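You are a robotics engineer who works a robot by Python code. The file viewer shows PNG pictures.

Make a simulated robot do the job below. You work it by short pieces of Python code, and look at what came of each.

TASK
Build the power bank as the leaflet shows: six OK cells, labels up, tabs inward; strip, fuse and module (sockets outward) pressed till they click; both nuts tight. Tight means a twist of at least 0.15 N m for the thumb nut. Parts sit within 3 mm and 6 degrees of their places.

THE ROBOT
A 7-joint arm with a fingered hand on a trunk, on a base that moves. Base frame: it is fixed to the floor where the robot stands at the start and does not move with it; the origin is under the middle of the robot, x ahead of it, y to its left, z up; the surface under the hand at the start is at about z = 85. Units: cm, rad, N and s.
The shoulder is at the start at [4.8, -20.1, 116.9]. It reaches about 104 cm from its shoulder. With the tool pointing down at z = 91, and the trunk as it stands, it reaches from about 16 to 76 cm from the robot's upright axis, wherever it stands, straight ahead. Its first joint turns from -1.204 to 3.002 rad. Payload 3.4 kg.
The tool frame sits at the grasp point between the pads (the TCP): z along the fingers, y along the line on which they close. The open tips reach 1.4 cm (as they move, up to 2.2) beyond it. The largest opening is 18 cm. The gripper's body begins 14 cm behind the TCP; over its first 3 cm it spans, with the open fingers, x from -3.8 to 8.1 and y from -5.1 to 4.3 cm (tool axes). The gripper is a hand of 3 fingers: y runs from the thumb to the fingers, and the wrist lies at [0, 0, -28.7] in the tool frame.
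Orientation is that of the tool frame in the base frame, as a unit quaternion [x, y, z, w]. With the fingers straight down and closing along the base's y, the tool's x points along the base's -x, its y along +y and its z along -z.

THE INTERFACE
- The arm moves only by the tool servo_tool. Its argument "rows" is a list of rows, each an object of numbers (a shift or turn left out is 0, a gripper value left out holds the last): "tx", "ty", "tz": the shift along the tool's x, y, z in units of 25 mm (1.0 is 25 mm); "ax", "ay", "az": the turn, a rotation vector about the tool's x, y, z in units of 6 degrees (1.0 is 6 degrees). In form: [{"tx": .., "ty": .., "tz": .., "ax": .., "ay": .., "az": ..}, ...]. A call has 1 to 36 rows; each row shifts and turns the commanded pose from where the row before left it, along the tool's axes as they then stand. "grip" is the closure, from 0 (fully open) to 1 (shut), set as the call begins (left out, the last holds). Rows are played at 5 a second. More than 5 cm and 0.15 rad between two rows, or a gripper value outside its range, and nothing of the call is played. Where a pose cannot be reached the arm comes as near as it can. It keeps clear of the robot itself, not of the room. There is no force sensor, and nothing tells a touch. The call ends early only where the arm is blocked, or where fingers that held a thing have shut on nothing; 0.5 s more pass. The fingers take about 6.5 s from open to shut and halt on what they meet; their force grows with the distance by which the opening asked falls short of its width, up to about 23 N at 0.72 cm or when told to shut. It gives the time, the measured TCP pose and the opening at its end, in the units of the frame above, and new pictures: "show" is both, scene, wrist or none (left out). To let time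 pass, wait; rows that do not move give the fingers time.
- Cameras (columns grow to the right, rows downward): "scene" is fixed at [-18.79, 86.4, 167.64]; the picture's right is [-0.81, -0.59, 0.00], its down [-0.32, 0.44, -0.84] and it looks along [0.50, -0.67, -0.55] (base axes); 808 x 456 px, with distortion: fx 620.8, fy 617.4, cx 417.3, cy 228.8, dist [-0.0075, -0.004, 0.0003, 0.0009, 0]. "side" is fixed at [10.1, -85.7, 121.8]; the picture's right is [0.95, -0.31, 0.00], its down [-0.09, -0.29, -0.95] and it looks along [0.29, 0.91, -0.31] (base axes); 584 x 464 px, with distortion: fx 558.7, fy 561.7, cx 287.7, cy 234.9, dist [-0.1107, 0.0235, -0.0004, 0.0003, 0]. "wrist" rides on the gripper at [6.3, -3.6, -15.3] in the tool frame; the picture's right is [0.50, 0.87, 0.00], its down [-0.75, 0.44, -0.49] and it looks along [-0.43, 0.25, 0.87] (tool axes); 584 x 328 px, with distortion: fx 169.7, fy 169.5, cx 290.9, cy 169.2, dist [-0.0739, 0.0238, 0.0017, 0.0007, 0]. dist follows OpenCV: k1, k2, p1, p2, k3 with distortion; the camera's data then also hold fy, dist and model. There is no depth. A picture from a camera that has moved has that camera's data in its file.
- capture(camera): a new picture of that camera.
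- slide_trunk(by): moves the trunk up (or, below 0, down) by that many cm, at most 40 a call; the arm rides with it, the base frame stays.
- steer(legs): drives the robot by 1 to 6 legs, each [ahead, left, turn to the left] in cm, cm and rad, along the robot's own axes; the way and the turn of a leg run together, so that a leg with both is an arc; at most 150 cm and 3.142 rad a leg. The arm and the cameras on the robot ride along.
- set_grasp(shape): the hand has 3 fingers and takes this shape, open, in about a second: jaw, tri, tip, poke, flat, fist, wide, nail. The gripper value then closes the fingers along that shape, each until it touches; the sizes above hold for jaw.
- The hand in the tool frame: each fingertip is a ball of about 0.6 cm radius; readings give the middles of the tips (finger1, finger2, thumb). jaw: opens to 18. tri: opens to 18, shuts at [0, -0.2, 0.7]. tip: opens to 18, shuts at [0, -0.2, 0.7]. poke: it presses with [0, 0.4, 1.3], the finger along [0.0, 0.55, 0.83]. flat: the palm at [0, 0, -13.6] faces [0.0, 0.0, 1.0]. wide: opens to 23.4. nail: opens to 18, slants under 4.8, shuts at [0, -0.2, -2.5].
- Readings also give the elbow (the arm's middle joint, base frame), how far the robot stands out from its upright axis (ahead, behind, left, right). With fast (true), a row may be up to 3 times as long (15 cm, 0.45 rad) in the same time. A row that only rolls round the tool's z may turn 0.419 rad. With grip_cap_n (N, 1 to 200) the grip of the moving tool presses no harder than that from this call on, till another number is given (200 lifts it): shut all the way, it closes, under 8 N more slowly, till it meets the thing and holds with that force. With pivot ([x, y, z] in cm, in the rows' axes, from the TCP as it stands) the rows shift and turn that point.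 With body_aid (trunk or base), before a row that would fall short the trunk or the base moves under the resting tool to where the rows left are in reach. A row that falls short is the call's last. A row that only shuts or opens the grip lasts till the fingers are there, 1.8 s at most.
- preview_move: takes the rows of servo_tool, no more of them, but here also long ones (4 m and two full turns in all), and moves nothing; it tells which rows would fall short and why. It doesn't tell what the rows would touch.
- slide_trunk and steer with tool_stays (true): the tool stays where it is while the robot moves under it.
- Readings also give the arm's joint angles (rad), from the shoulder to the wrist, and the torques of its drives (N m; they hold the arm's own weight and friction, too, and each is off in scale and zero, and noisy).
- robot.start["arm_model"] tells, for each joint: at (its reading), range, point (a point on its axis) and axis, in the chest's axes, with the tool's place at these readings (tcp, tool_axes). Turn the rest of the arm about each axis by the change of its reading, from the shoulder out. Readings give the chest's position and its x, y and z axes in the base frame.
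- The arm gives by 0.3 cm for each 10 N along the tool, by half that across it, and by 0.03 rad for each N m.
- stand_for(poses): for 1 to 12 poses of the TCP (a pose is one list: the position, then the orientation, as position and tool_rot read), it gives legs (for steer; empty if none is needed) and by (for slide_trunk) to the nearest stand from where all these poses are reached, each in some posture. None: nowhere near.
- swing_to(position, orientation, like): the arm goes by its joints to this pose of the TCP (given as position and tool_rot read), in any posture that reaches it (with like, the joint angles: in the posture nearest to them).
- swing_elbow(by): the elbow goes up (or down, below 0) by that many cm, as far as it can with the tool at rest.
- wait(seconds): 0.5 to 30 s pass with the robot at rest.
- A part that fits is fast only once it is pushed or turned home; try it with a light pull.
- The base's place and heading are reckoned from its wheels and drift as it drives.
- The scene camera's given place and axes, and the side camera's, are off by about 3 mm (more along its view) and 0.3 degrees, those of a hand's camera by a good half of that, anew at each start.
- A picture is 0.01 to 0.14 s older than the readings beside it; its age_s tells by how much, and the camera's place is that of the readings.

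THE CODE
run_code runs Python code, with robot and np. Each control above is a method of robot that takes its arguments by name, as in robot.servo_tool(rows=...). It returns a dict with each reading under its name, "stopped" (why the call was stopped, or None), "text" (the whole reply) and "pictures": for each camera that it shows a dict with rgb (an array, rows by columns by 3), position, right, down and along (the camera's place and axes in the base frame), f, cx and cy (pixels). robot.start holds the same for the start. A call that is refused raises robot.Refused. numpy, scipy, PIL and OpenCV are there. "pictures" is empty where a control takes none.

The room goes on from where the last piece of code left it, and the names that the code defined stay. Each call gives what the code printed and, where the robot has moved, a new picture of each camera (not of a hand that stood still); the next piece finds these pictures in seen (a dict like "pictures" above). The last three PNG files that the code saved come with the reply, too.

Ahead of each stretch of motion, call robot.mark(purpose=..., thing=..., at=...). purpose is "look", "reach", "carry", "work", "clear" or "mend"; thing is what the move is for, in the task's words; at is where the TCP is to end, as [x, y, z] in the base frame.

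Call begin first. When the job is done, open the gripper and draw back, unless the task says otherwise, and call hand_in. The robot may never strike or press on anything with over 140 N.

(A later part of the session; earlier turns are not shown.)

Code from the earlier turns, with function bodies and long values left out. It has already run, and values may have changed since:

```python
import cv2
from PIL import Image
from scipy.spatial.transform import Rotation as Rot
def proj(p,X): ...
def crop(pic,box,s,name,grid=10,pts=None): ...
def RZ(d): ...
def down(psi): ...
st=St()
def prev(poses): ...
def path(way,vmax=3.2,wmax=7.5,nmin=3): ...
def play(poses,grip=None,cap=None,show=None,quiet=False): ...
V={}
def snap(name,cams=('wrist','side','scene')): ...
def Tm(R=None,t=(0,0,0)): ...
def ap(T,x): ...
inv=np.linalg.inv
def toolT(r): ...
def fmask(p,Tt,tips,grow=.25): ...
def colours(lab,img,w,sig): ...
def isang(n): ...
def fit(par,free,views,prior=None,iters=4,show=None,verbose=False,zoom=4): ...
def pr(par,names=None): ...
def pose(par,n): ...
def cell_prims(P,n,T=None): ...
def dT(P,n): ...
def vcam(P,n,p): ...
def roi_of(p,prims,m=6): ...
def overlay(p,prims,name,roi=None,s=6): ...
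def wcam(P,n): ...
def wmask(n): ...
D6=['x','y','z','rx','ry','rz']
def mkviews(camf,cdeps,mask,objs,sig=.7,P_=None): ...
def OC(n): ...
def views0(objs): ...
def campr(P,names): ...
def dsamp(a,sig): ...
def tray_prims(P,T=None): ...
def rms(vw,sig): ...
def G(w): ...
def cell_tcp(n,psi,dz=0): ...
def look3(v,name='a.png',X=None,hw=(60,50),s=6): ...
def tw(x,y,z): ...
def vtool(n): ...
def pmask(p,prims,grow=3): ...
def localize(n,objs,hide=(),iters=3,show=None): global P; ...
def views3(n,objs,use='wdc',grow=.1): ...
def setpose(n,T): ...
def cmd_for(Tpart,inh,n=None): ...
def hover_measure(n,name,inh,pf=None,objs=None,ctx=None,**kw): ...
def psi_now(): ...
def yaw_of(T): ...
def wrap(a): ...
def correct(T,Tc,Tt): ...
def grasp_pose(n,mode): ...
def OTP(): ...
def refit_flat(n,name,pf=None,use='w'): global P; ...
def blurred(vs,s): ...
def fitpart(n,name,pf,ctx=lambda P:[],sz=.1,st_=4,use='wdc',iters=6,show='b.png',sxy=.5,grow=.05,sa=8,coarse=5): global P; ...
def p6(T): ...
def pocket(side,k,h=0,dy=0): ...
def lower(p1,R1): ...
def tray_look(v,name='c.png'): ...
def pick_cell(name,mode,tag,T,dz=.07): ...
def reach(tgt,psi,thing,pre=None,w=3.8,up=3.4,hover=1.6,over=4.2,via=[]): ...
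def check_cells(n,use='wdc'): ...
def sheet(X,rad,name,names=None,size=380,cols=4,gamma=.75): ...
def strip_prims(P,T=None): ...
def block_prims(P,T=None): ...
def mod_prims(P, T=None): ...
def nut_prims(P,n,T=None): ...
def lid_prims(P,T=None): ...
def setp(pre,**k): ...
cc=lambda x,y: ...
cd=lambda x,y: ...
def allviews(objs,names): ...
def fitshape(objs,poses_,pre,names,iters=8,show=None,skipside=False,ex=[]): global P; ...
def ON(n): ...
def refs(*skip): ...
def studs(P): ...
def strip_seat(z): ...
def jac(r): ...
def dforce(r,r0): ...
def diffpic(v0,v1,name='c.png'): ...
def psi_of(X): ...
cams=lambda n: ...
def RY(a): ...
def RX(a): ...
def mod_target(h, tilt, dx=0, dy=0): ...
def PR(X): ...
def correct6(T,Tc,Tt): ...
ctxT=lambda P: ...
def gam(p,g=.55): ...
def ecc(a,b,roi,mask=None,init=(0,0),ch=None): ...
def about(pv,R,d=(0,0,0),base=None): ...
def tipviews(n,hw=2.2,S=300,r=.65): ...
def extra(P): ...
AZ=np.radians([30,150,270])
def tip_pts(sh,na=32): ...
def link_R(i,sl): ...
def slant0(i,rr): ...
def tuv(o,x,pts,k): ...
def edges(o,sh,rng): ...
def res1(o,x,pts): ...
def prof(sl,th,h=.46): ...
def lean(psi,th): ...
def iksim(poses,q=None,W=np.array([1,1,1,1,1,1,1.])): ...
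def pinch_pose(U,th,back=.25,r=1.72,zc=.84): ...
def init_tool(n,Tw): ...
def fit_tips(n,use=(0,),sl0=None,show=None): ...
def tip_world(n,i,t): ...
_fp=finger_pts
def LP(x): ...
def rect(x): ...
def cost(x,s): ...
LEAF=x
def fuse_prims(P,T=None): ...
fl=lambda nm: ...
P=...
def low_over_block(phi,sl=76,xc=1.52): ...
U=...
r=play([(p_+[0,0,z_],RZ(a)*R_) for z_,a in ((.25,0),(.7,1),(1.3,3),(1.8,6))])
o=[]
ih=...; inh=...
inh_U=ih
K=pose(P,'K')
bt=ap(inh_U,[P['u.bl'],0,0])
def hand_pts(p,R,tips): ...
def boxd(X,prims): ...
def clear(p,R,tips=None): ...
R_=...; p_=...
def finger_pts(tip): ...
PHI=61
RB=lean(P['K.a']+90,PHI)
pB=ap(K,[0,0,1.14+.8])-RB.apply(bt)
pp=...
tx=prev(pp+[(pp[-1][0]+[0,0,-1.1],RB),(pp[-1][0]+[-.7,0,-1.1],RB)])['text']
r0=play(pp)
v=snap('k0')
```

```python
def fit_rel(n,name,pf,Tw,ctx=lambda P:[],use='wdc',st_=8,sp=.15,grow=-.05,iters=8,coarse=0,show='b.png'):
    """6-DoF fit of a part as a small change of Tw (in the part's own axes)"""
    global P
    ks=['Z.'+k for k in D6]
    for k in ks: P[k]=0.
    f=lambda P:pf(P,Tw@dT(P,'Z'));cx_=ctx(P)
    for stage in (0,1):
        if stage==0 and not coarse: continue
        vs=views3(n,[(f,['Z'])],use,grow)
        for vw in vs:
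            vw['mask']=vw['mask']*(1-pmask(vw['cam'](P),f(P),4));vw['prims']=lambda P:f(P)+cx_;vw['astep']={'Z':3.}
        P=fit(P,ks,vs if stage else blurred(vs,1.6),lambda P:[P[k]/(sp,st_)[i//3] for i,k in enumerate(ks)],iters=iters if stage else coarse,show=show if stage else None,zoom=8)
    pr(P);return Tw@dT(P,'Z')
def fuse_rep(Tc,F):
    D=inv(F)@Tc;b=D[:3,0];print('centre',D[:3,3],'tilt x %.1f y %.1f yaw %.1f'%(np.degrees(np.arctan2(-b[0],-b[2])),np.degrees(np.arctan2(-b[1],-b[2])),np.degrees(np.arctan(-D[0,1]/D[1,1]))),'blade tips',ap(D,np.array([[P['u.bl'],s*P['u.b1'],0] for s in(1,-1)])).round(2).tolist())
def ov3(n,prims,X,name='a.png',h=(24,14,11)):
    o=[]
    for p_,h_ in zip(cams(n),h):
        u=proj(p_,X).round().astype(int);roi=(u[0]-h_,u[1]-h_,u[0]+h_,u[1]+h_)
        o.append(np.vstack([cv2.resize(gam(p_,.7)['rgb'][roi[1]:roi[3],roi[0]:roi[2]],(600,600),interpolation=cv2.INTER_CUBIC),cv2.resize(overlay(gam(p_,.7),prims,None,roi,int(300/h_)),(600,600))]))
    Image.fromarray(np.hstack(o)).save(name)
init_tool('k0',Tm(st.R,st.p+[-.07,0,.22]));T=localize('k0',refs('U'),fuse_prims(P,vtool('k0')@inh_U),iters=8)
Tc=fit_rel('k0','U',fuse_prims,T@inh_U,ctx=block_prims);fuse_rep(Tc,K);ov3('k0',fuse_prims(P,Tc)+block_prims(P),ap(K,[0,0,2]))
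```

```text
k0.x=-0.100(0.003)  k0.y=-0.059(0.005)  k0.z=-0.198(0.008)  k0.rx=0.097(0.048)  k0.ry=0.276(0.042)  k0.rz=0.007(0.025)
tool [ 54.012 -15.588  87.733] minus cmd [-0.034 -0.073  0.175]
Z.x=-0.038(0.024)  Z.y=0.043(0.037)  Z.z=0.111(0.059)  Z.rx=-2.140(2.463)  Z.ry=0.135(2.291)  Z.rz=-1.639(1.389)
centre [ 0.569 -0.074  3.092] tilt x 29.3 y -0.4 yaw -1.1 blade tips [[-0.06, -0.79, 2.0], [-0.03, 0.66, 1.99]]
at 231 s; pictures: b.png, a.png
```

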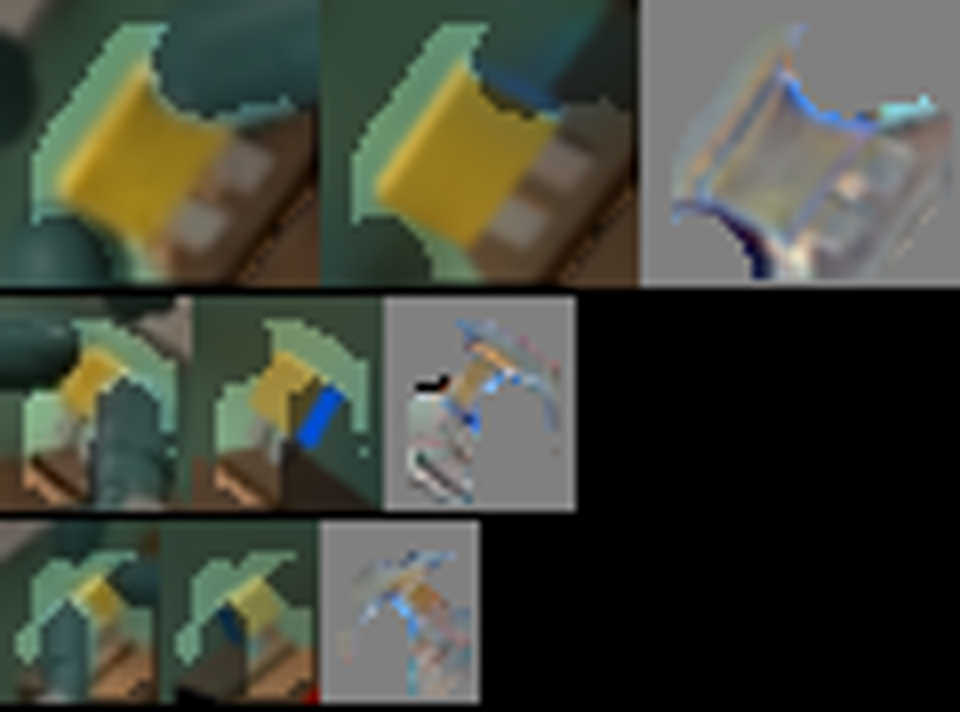

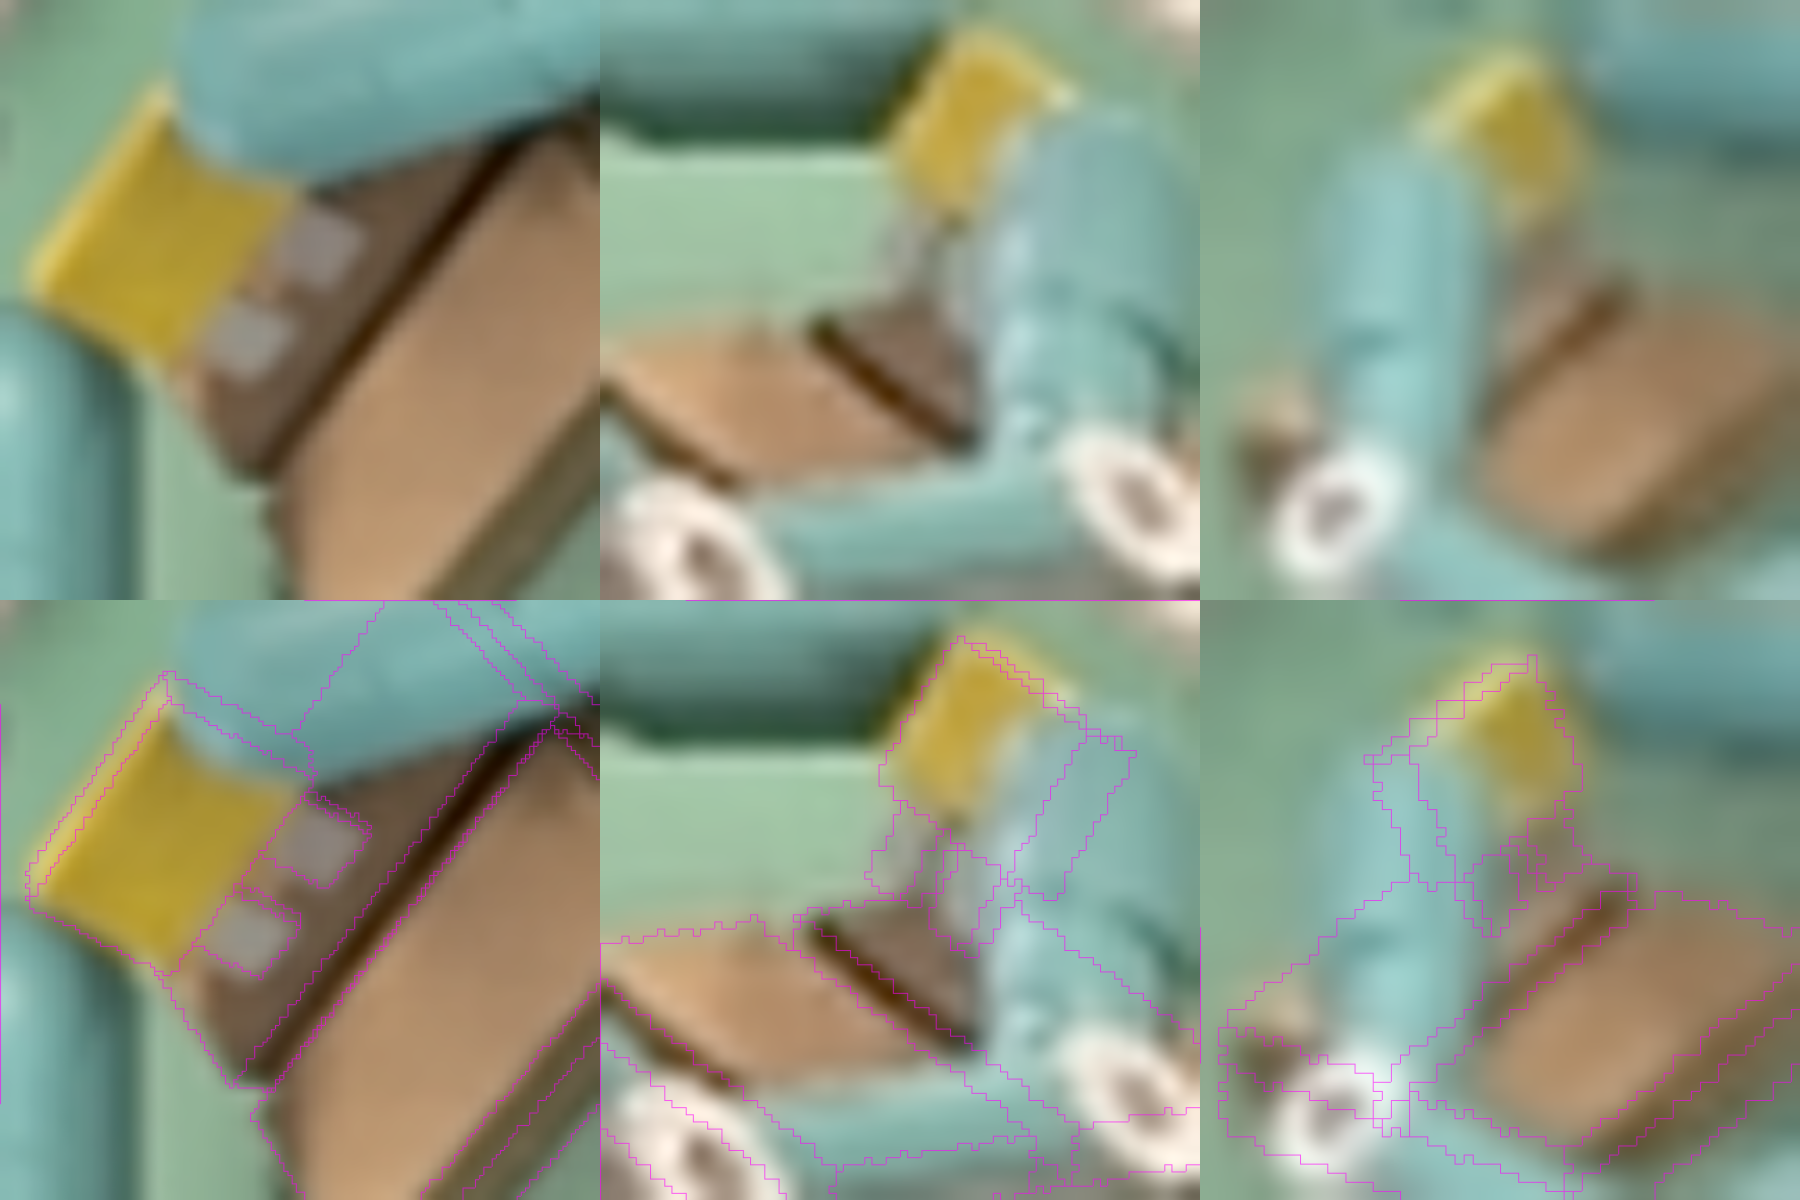

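```python
inh_U=inv(T)@Tc;RK=K[:3,:3];p_=st.p.copy()
r=play([(p_+RK@np.array(d),st.R) for d in ([.02,0,-.15],[.04,0,-.42],[.04,0,-.68],[.03,0,-.85],[-.01,0,-.98],[-.06,0,-1.05])]);print(100*dforce(r,r0))
v=snap('k1')
init_tool('k1',Tm(None,st.p-p_)@vtool('k0'));T=localize('k1',refs('U'),fuse_prims(P,vtool('k1')@inh_U),iters=8)
Tc=fit_rel('k1','U',fuse_prims,T@inh_U,ctx=block_prims,show=None);fuse_rep(Tc,K);ov3('k1',fuse_prims(P,Tc)+block_prims(P),ap(K,[0,0,1.7]))
```

```text
t 234.4 pos [53.9, -15.59, 86.87] err [-0.086 -0.075  0.362] rot err [ 0.008 -0.038 -0.35 ] w 1.87 stop None
   tips [[1.48, 0.64, -2.53], [-1.57, 0.56, -2.47], [0.03, -1.32, -2.6]] q [2.135, 0.375, -2.548, 2.484, -2.855, 1.487, 2.475] tau [16.57, -0.81, 4.3, 0.8, -0.08, 0.51, -0.05]
[-1.048 -0.726  0.951]
k1.x=-0.089(0.003)  k1.y=-0.013(0.004)  k1.z=-0.130(0.008)  k1.rx=0.026(0.042)  k1.ry=0.418(0.045)  k1.rz=-0.082(0.024)
tool [ 53.912 -15.596  86.685] minus cmd [-0.074 -0.08   0.177]
Z.x=0.003(0.025)  Z.y=-0.001(0.036)  Z.z=-0.012(0.059)  Z.rx=-0.235(2.481)  Z.ry=-0.114(2.473)  Z.rz=-1.374(1.384)
centre [ 0.478 -0.075  2.036] tilt x 29.4 y -2.0 yaw -1.7 blade tips [[-0.16, -0.76, 0.93], [-0.12, 0.69, 0.96]]
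at 237 s; pictures: scene, wrist, side, a.png
```

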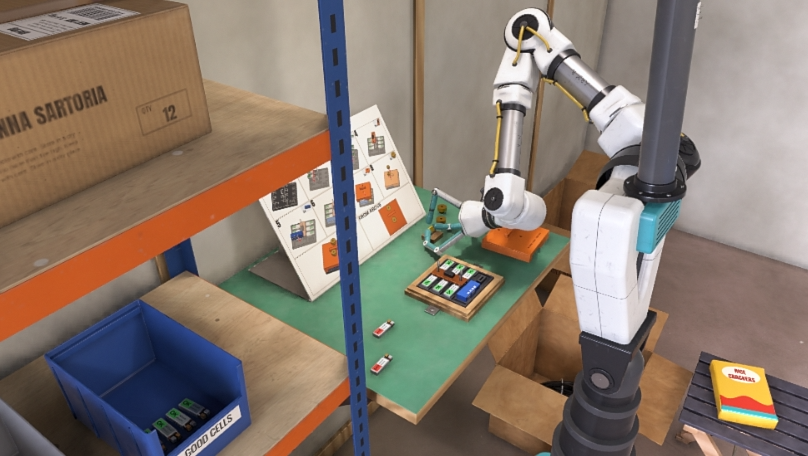

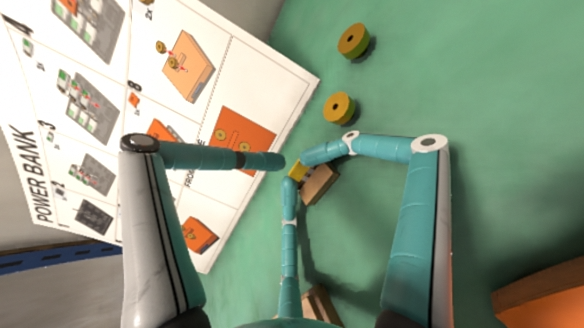

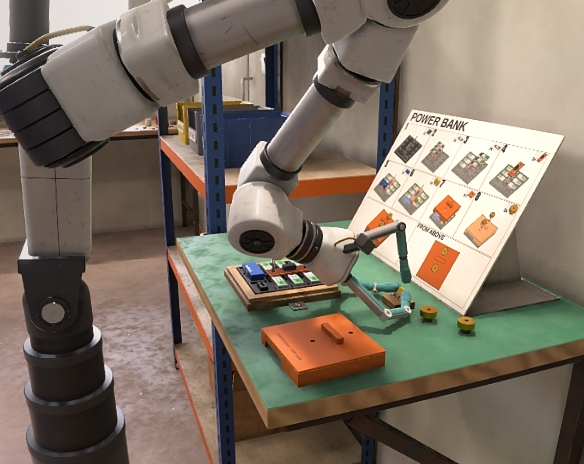

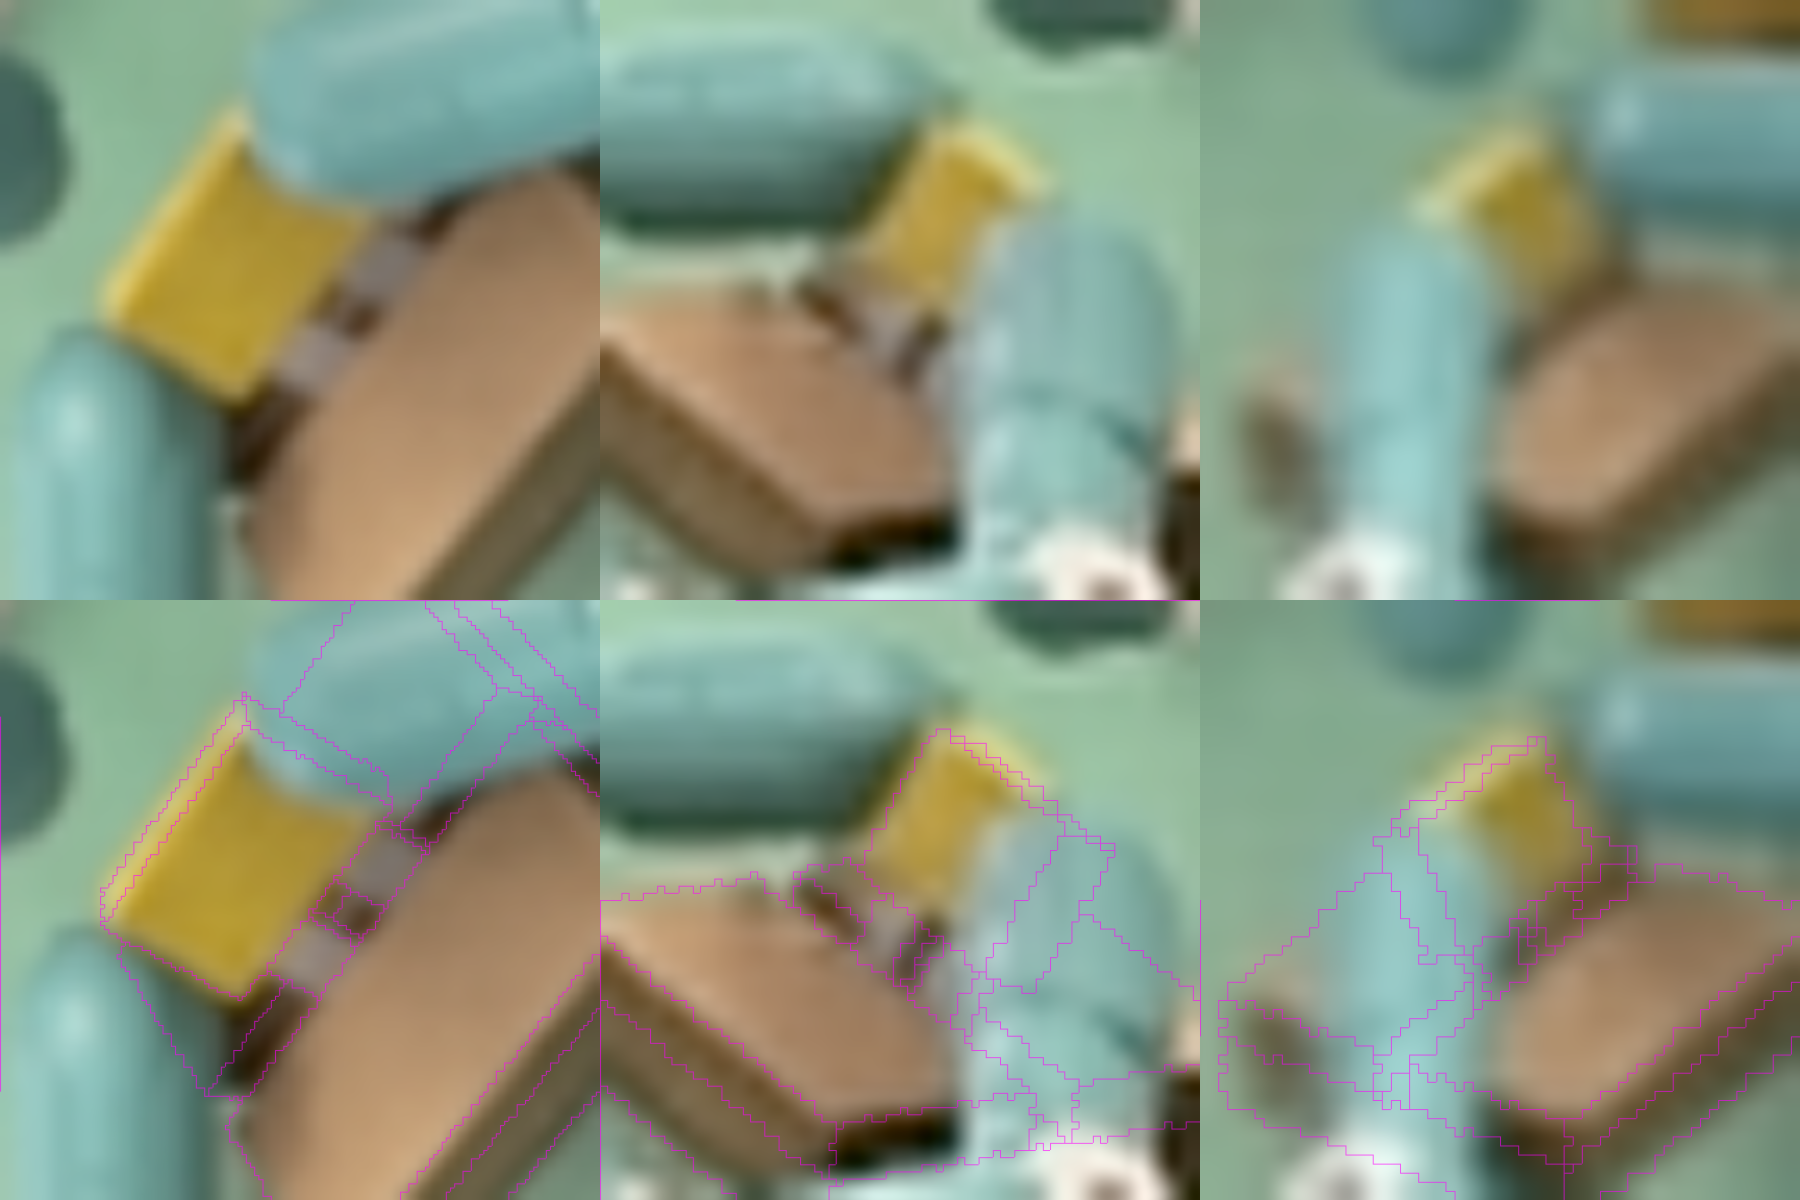

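```python
pv=st.p+st.R.apply([0,.6,-2.2]);p_=st.p.copy();R_=st.R;RKr=Rot.from_matrix(RK)
pp=[about(pv,RKr*RY(2*f)*RKr.inv(),RK@np.array([-.5,0,-.1])*f) for f in (.15,.4,.7,.9,1)]
r=play(pp);print(100*dforce(r,r0))
v=snap('k2')
init_tool('k2',Tm(st.R,st.p+[-.07,-.08,.18]));T=localize('k2',refs('U'),fuse_prims(P,vtool('k2')@inh_U),iters=8)
pvm=Tm(None,ap(T,[0,.6,-2.2]));Tc=fit_rel('k2','U',fuse_prims,pvm@Tm(RY(-19),[0,0,0])@inv(pvm)@T@inh_U,ctx=block_prims,show=None,st_=12,coarse=4);fuse_rep(Tc,K);ov3('k2',fuse_prims(P,Tc)+block_prims(P),ap(K,[0,0,1.7]))
```

```text
t 240.0 pos [53.43, -15.63, 86.6] err [-0.036 -0.103  0.269] rot err [ 0.087 -0.147 -0.13 ] w 1.87 stop None
   tips [[1.48, 0.64, -2.53], [-1.57, 0.56, -2.47], [0.03, -1.32, -2.6]] q [2.101, 0.515, -2.457, 2.496, -2.838, 1.459, 2.316] tau [16.72, -0.76, 5.34, 1.03, -0.2, 0.26, -0.11]
[-1.546  0.367  1.274]
k2.x=-0.072(0.002)  k2.y=-0.050(0.004)  k2.z=0.003(0.008)  k2.rx=-0.195(0.047)  k2.ry=0.339(0.044)  k2.rz=0.112(0.022)
tool [ 53.425 -15.585  86.448] minus cmd [-0.04  -0.057  0.117]
Z.x=-0.025(0.043)  Z.y=0.026(0.044)  Z.z=0.130(0.054)  Z.rx=0.281(2.859)  Z.ry=-14.512(3.130)  Z.rz=-0.819(2.036)
centre [-0.043 -0.088  1.964] tilt x 26.8 y -1.1 yaw -1.7 blade tips [[-0.63, -0.79, 0.84], [-0.59, 0.66, 0.85]]
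at 242 s; pictures: scene, wrist, side, a.png
```

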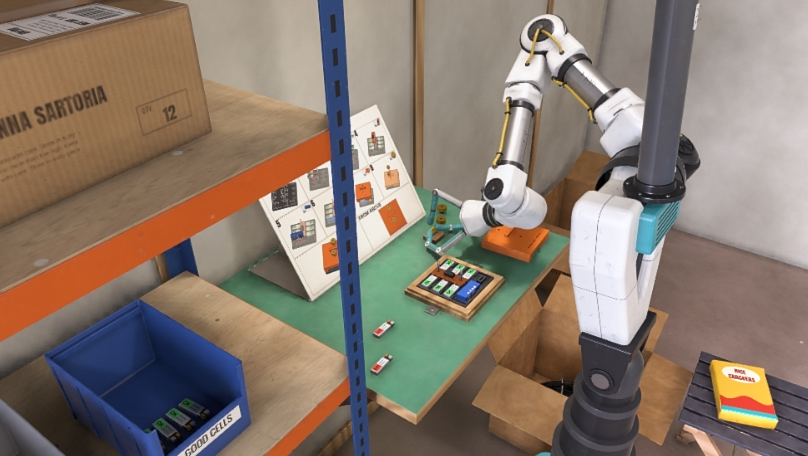

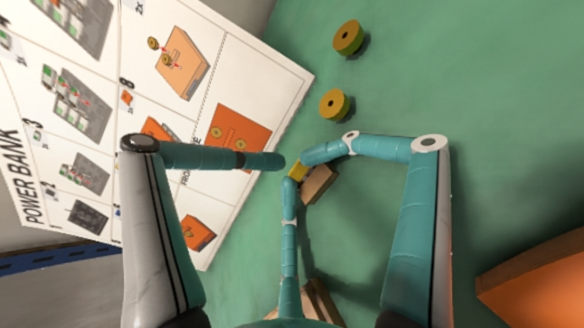

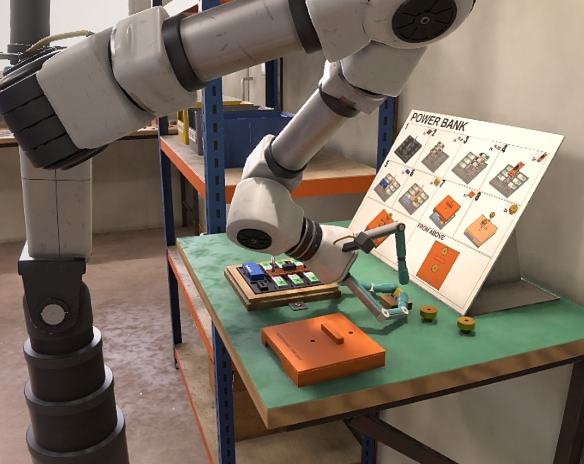

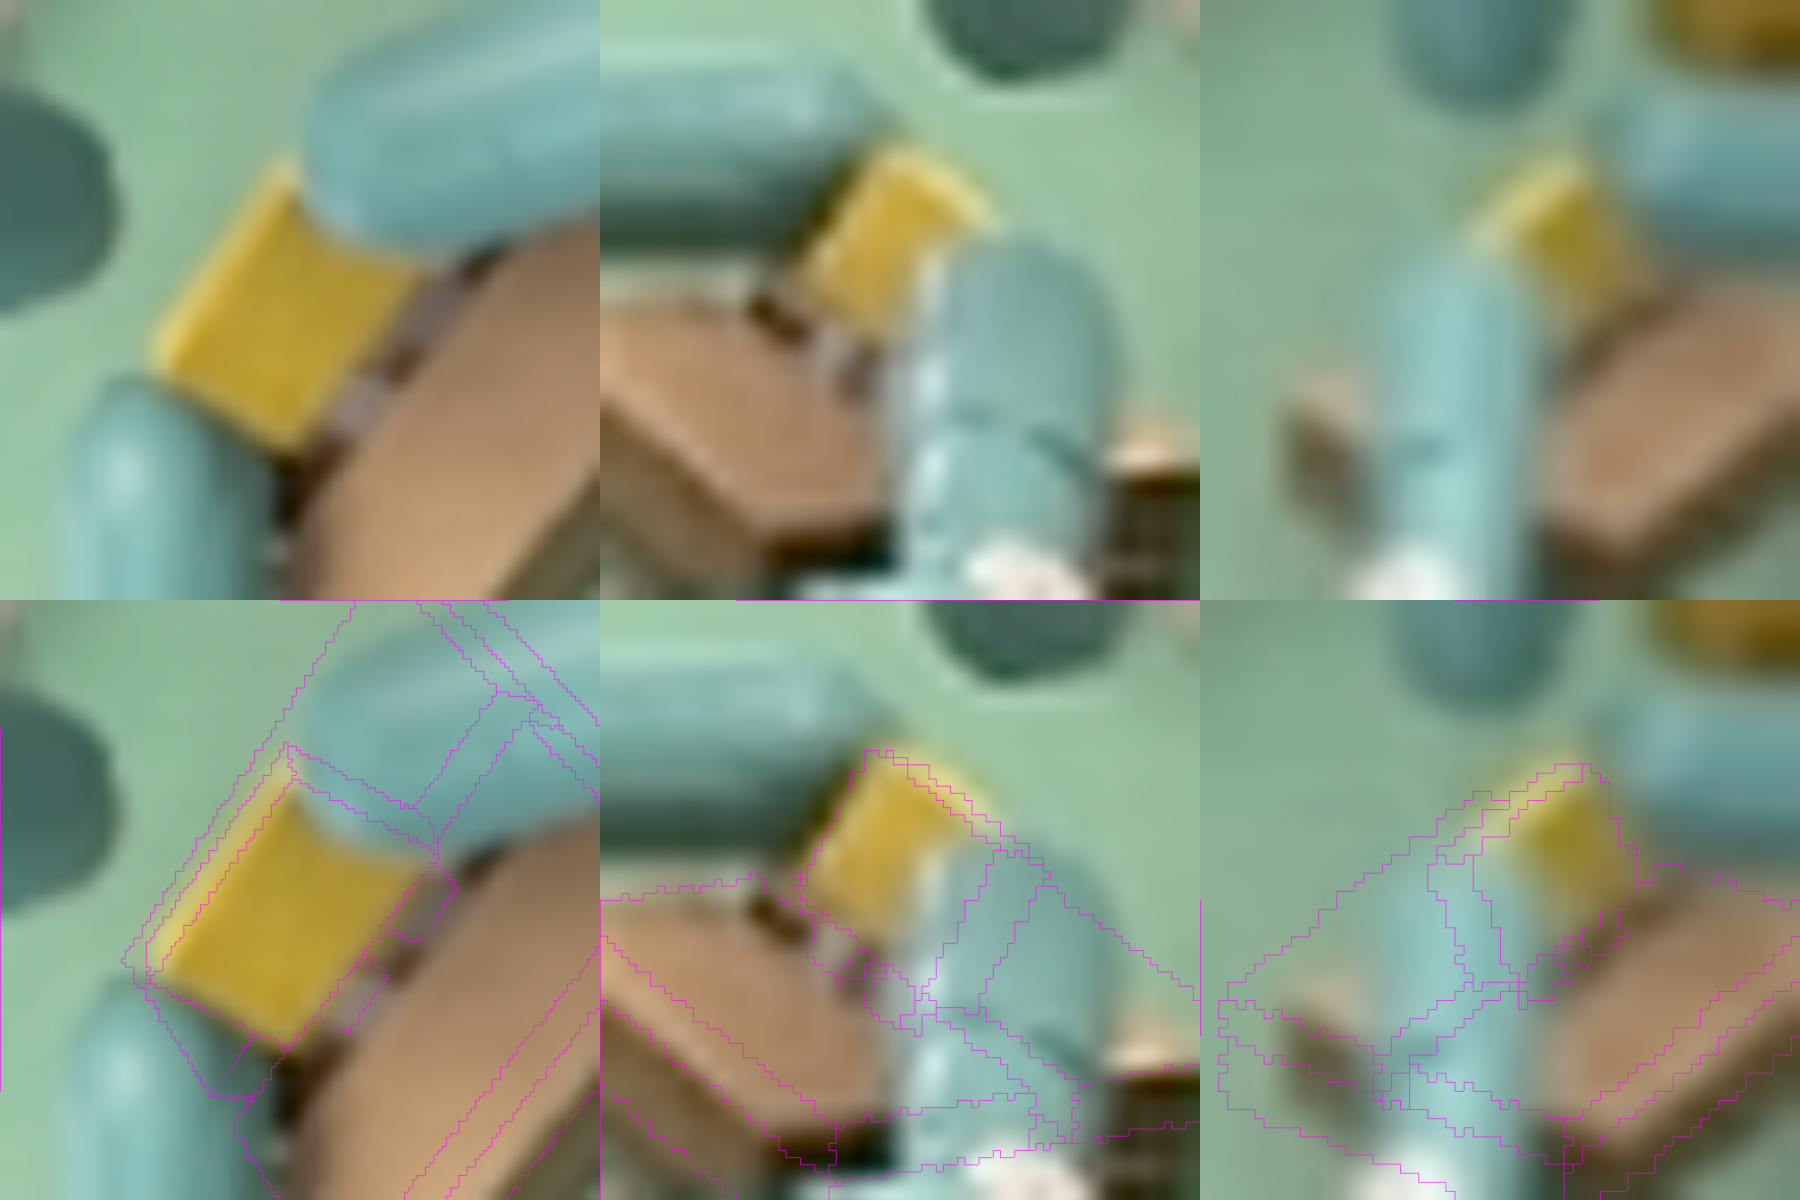

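```python
robot.mark(purpose='clear',thing='fuse',at=np.round(st.p+[0,0,3],2).tolist())
p_=st.p.copy();Tc2=Tc
r=play([(p_+[0,0,z_],st.R) for z_ in (0,0,.05,.1,.15)],grip=G(2.85));print(100*dforce(r,r0))
v=snap('k3');look3(v,X=ap(K,[-.4,0,1.7]),hw=(40,32),s=9)
```

```text
t 244.4 pos [53.41, -15.62, 86.75] err [-0.056 -0.093  0.269] rot err [ 0.087 -0.147 -0.13 ] w 2.86 stop None
   tips [[1.8, 1.04, -2.42], [-1.8, 1.18, -2.38], [0.03, -2.07, -2.47]] q [2.066, 0.597, -2.391, 2.505, -2.84, 1.466, 2.218] tau [16.84, -0.63, 5.81, 1.05, -0.14, 0.23, -0.09]
[-1.814  0.439  1.557]
at 244 s; pictures: scene, wrist, side, a.png
```

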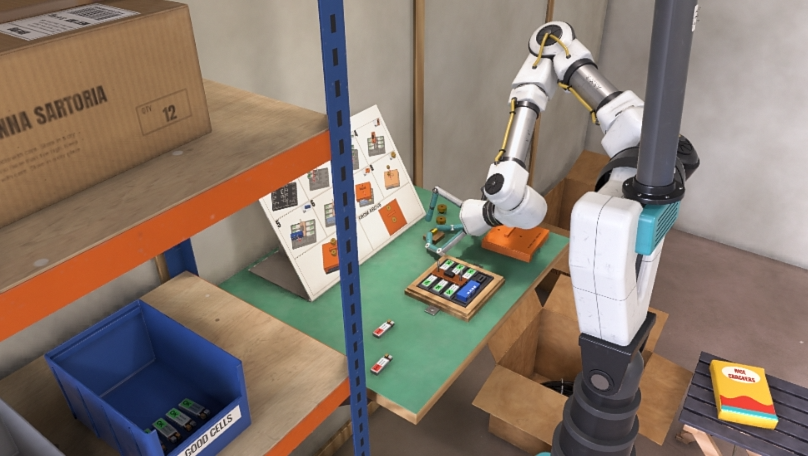

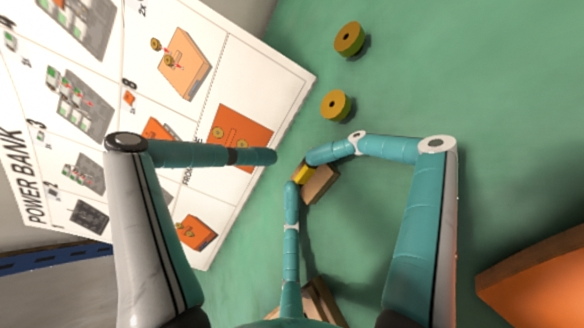

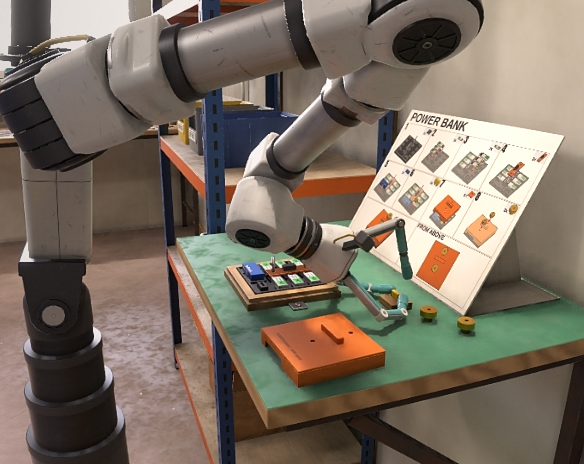

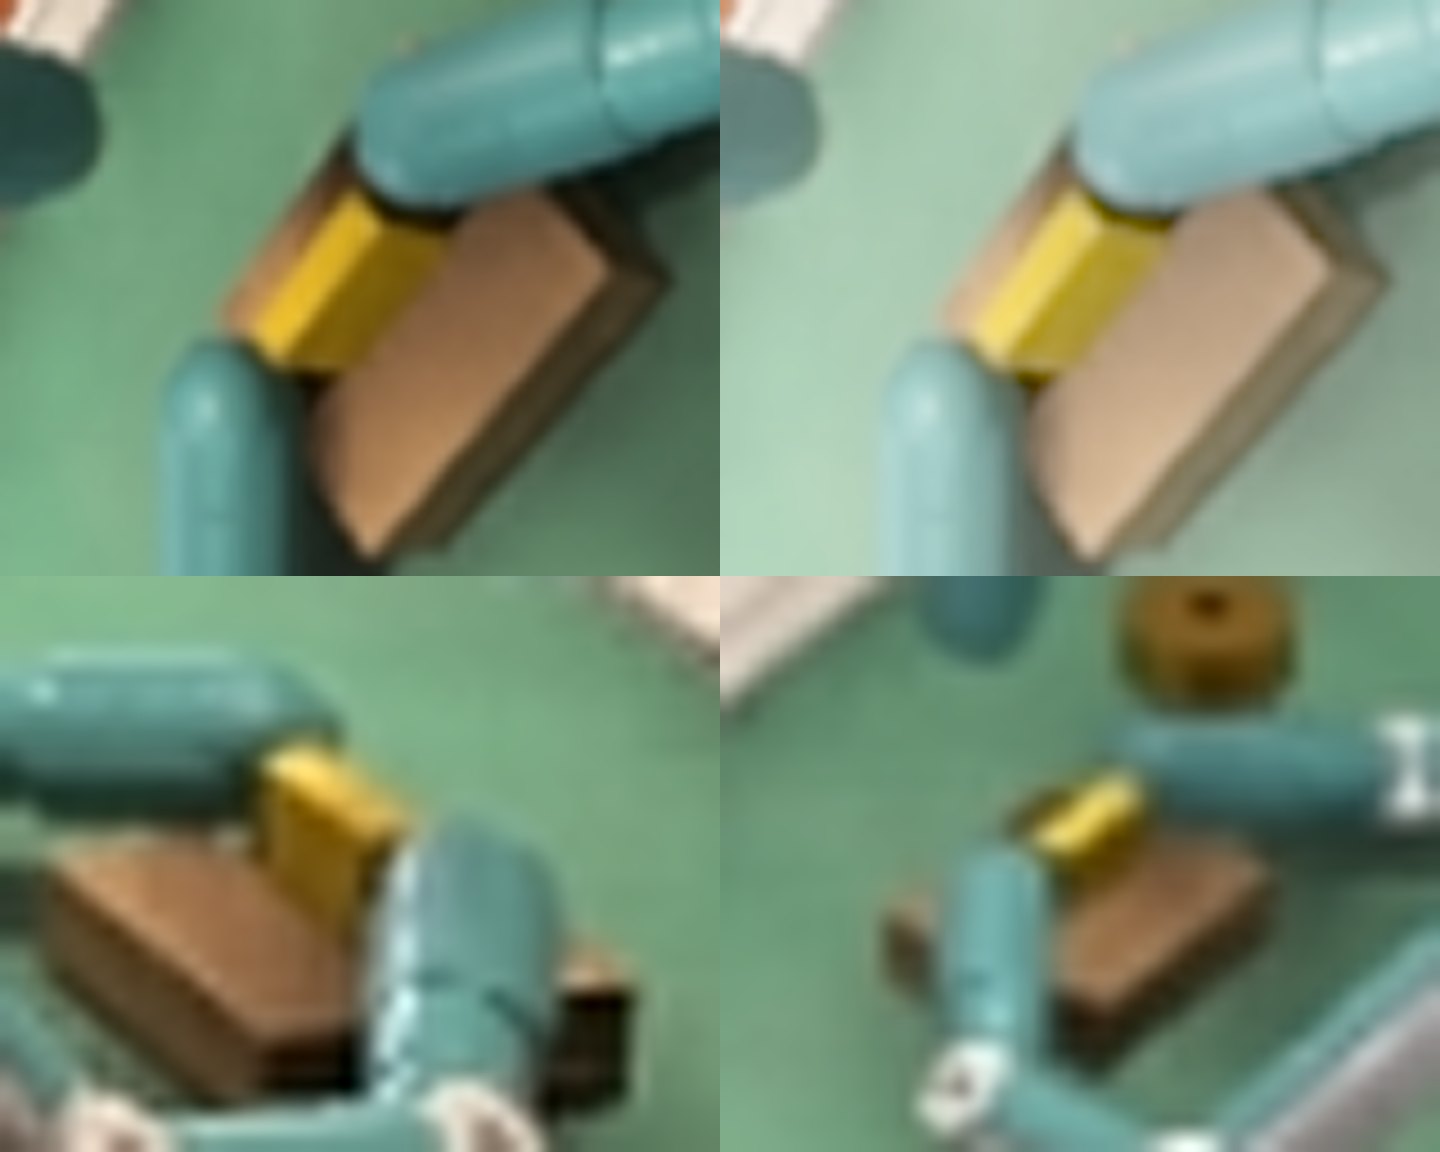

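```python
K0=K.copy();P['K.x']-=.55
init_tool('k3',Tm(st.R,st.p+[-.05,-.06,.14]));T=localize('k3',refs('U','K'),block_prims(P),iters=6)
def fuse_up(F,x=0,y=0,z=0): return F@Tm(Rot.from_matrix(np.array([[0,0,-1],[0,-1,0],[-1,0,0.]])),[x,y,z+P['u.l']])
P['Y.x']=0.;P['Y.y']=0.
KU=(lambda P:block_prims(P)+fuse_prims(P,fuse_up(pose(P,'K'),P['Y.x'],P['Y.y'],1.14)),['K','Y'])
P=fit(P,['K.x','K.y','K.a','Y.x','Y.y'],views3('k3',[KU],'wdc',0),iters=8);pr(P)
K=pose(P,'K');Tc=fuse_up(K,P['Y.x'],P['Y.y'],1.14)
Ru=down(P['K.a']+90);pu=ap(K,[P['Y.x']-.32,P['Y.y'],2.35-.27-2.47]);offu=np.array([-.07,-.03,.2])
c_now=st.p+st.R.apply([0,1.05,-2.45]);c_end=pu-offu+[0,0,1.3]+Ru.apply([0,1.05,-2.45])
us=np.array([.02,.06,.14,.25,.37,.49,.61,.73,.84,.93,.98,1]);pp=[]
for u in us:
    R=lean(psi_of(Ru),59*(1-u));c=c_now+(c_end-c_now)*np.array([u,u,min(1,u*4+.1)]);pp.append((c-R.apply([0,1.05,-2.45]),R))
print(prev(pp)['text'],{k:round(x,2) for k,x in clear(pu,Ru).items()})
robot.mark(purpose='reach',thing='fuse',at=np.round(pu,2).tolist())
r0=play(pp);v=snap('k4');look3(v,X=Tc[:3,3],hw=(40,32),s=9)
init_tool('k4',Tm(st.R,st.p+offu));T=localize('k4',refs('U','K'),block_prims(P),iters=8)
P=fit(P,['K.x','K.y','K.a','Y.x','Y.y'],views3('k4',[KU],'wdc',0),iters=8,show='b.png',zoom=8);pr(P)
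K=pose(P,'K')
for t in r0['fingertips']: print(ap(inv(K)@T,t)-[P['Y.x'],P['Y.y'],0])
```

```text
k3.x=-0.046(0.003)  k3.y=0.047(0.004)  k3.z=-0.189(0.009)  k3.rx=-0.242(0.056)  k3.ry=0.345(0.047)  k3.rz=0.010(0.023)
tool [ 53.409 -15.58   86.635] minus cmd [-0.057 -0.053  0.154]
K.x=50.710(0.012)  K.y=-15.573(0.019)  K.a=0.206(0.492)  Y.x=-0.076(0.020)  Y.y=-0.070(0.028)
every row is in reach
fingertips at the last pose, as now bent (base frame): [[49.3, -17.4, 88.4], [49.2, -13.8, 88.4], [52.4, -15.6, 88.5]] {'leaf': np.float64(2.27), 'table': np.float64(1.14), 'tray': np.float64(2.96), 'lid': np.float64(6.65), 'nuts': np.float64(2.67)}
t 247.3 pos [50.26, -15.59, 86.08] err [-0.125  0.025  0.445] rot err [-0.162 -0.    -0.368] w 2.86 stop None
   tips [[1.8, 1.04, -2.42], [-1.8, 1.18, -2.38], [0.03, -2.07, -2.47]] q [2.053, 0.749, -2.142, 1.82, -1.367, 1.225, 0.958] tau [19.05, -2.39, 9.31, -2.31, 0.88, -0.06, -0.05]
k4.x=-0.129(0.004)  k4.y=0.119(0.005)  k4.z=-0.038(0.006)  k4.rx=0.433(0.014)  k4.ry=-0.036(0.023)  k4.rz=0.095(0.014)
tool [ 50.257 -15.591  85.949] minus cmd [-0.127  0.024  0.315]
K.x=50.707(0.012)  K.y=-15.577(0.015)  K.a=0.388(0.400)  Y.x=-0.051(0.018)  Y.y=-0.038(0.029)
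[-1.45  -1.771  3.441]
[-1.574  1.829  3.405]
[ 1.668 -0.015  3.497]
at 247 s; pictures: scene, wrist, side, a.png, b.png
```

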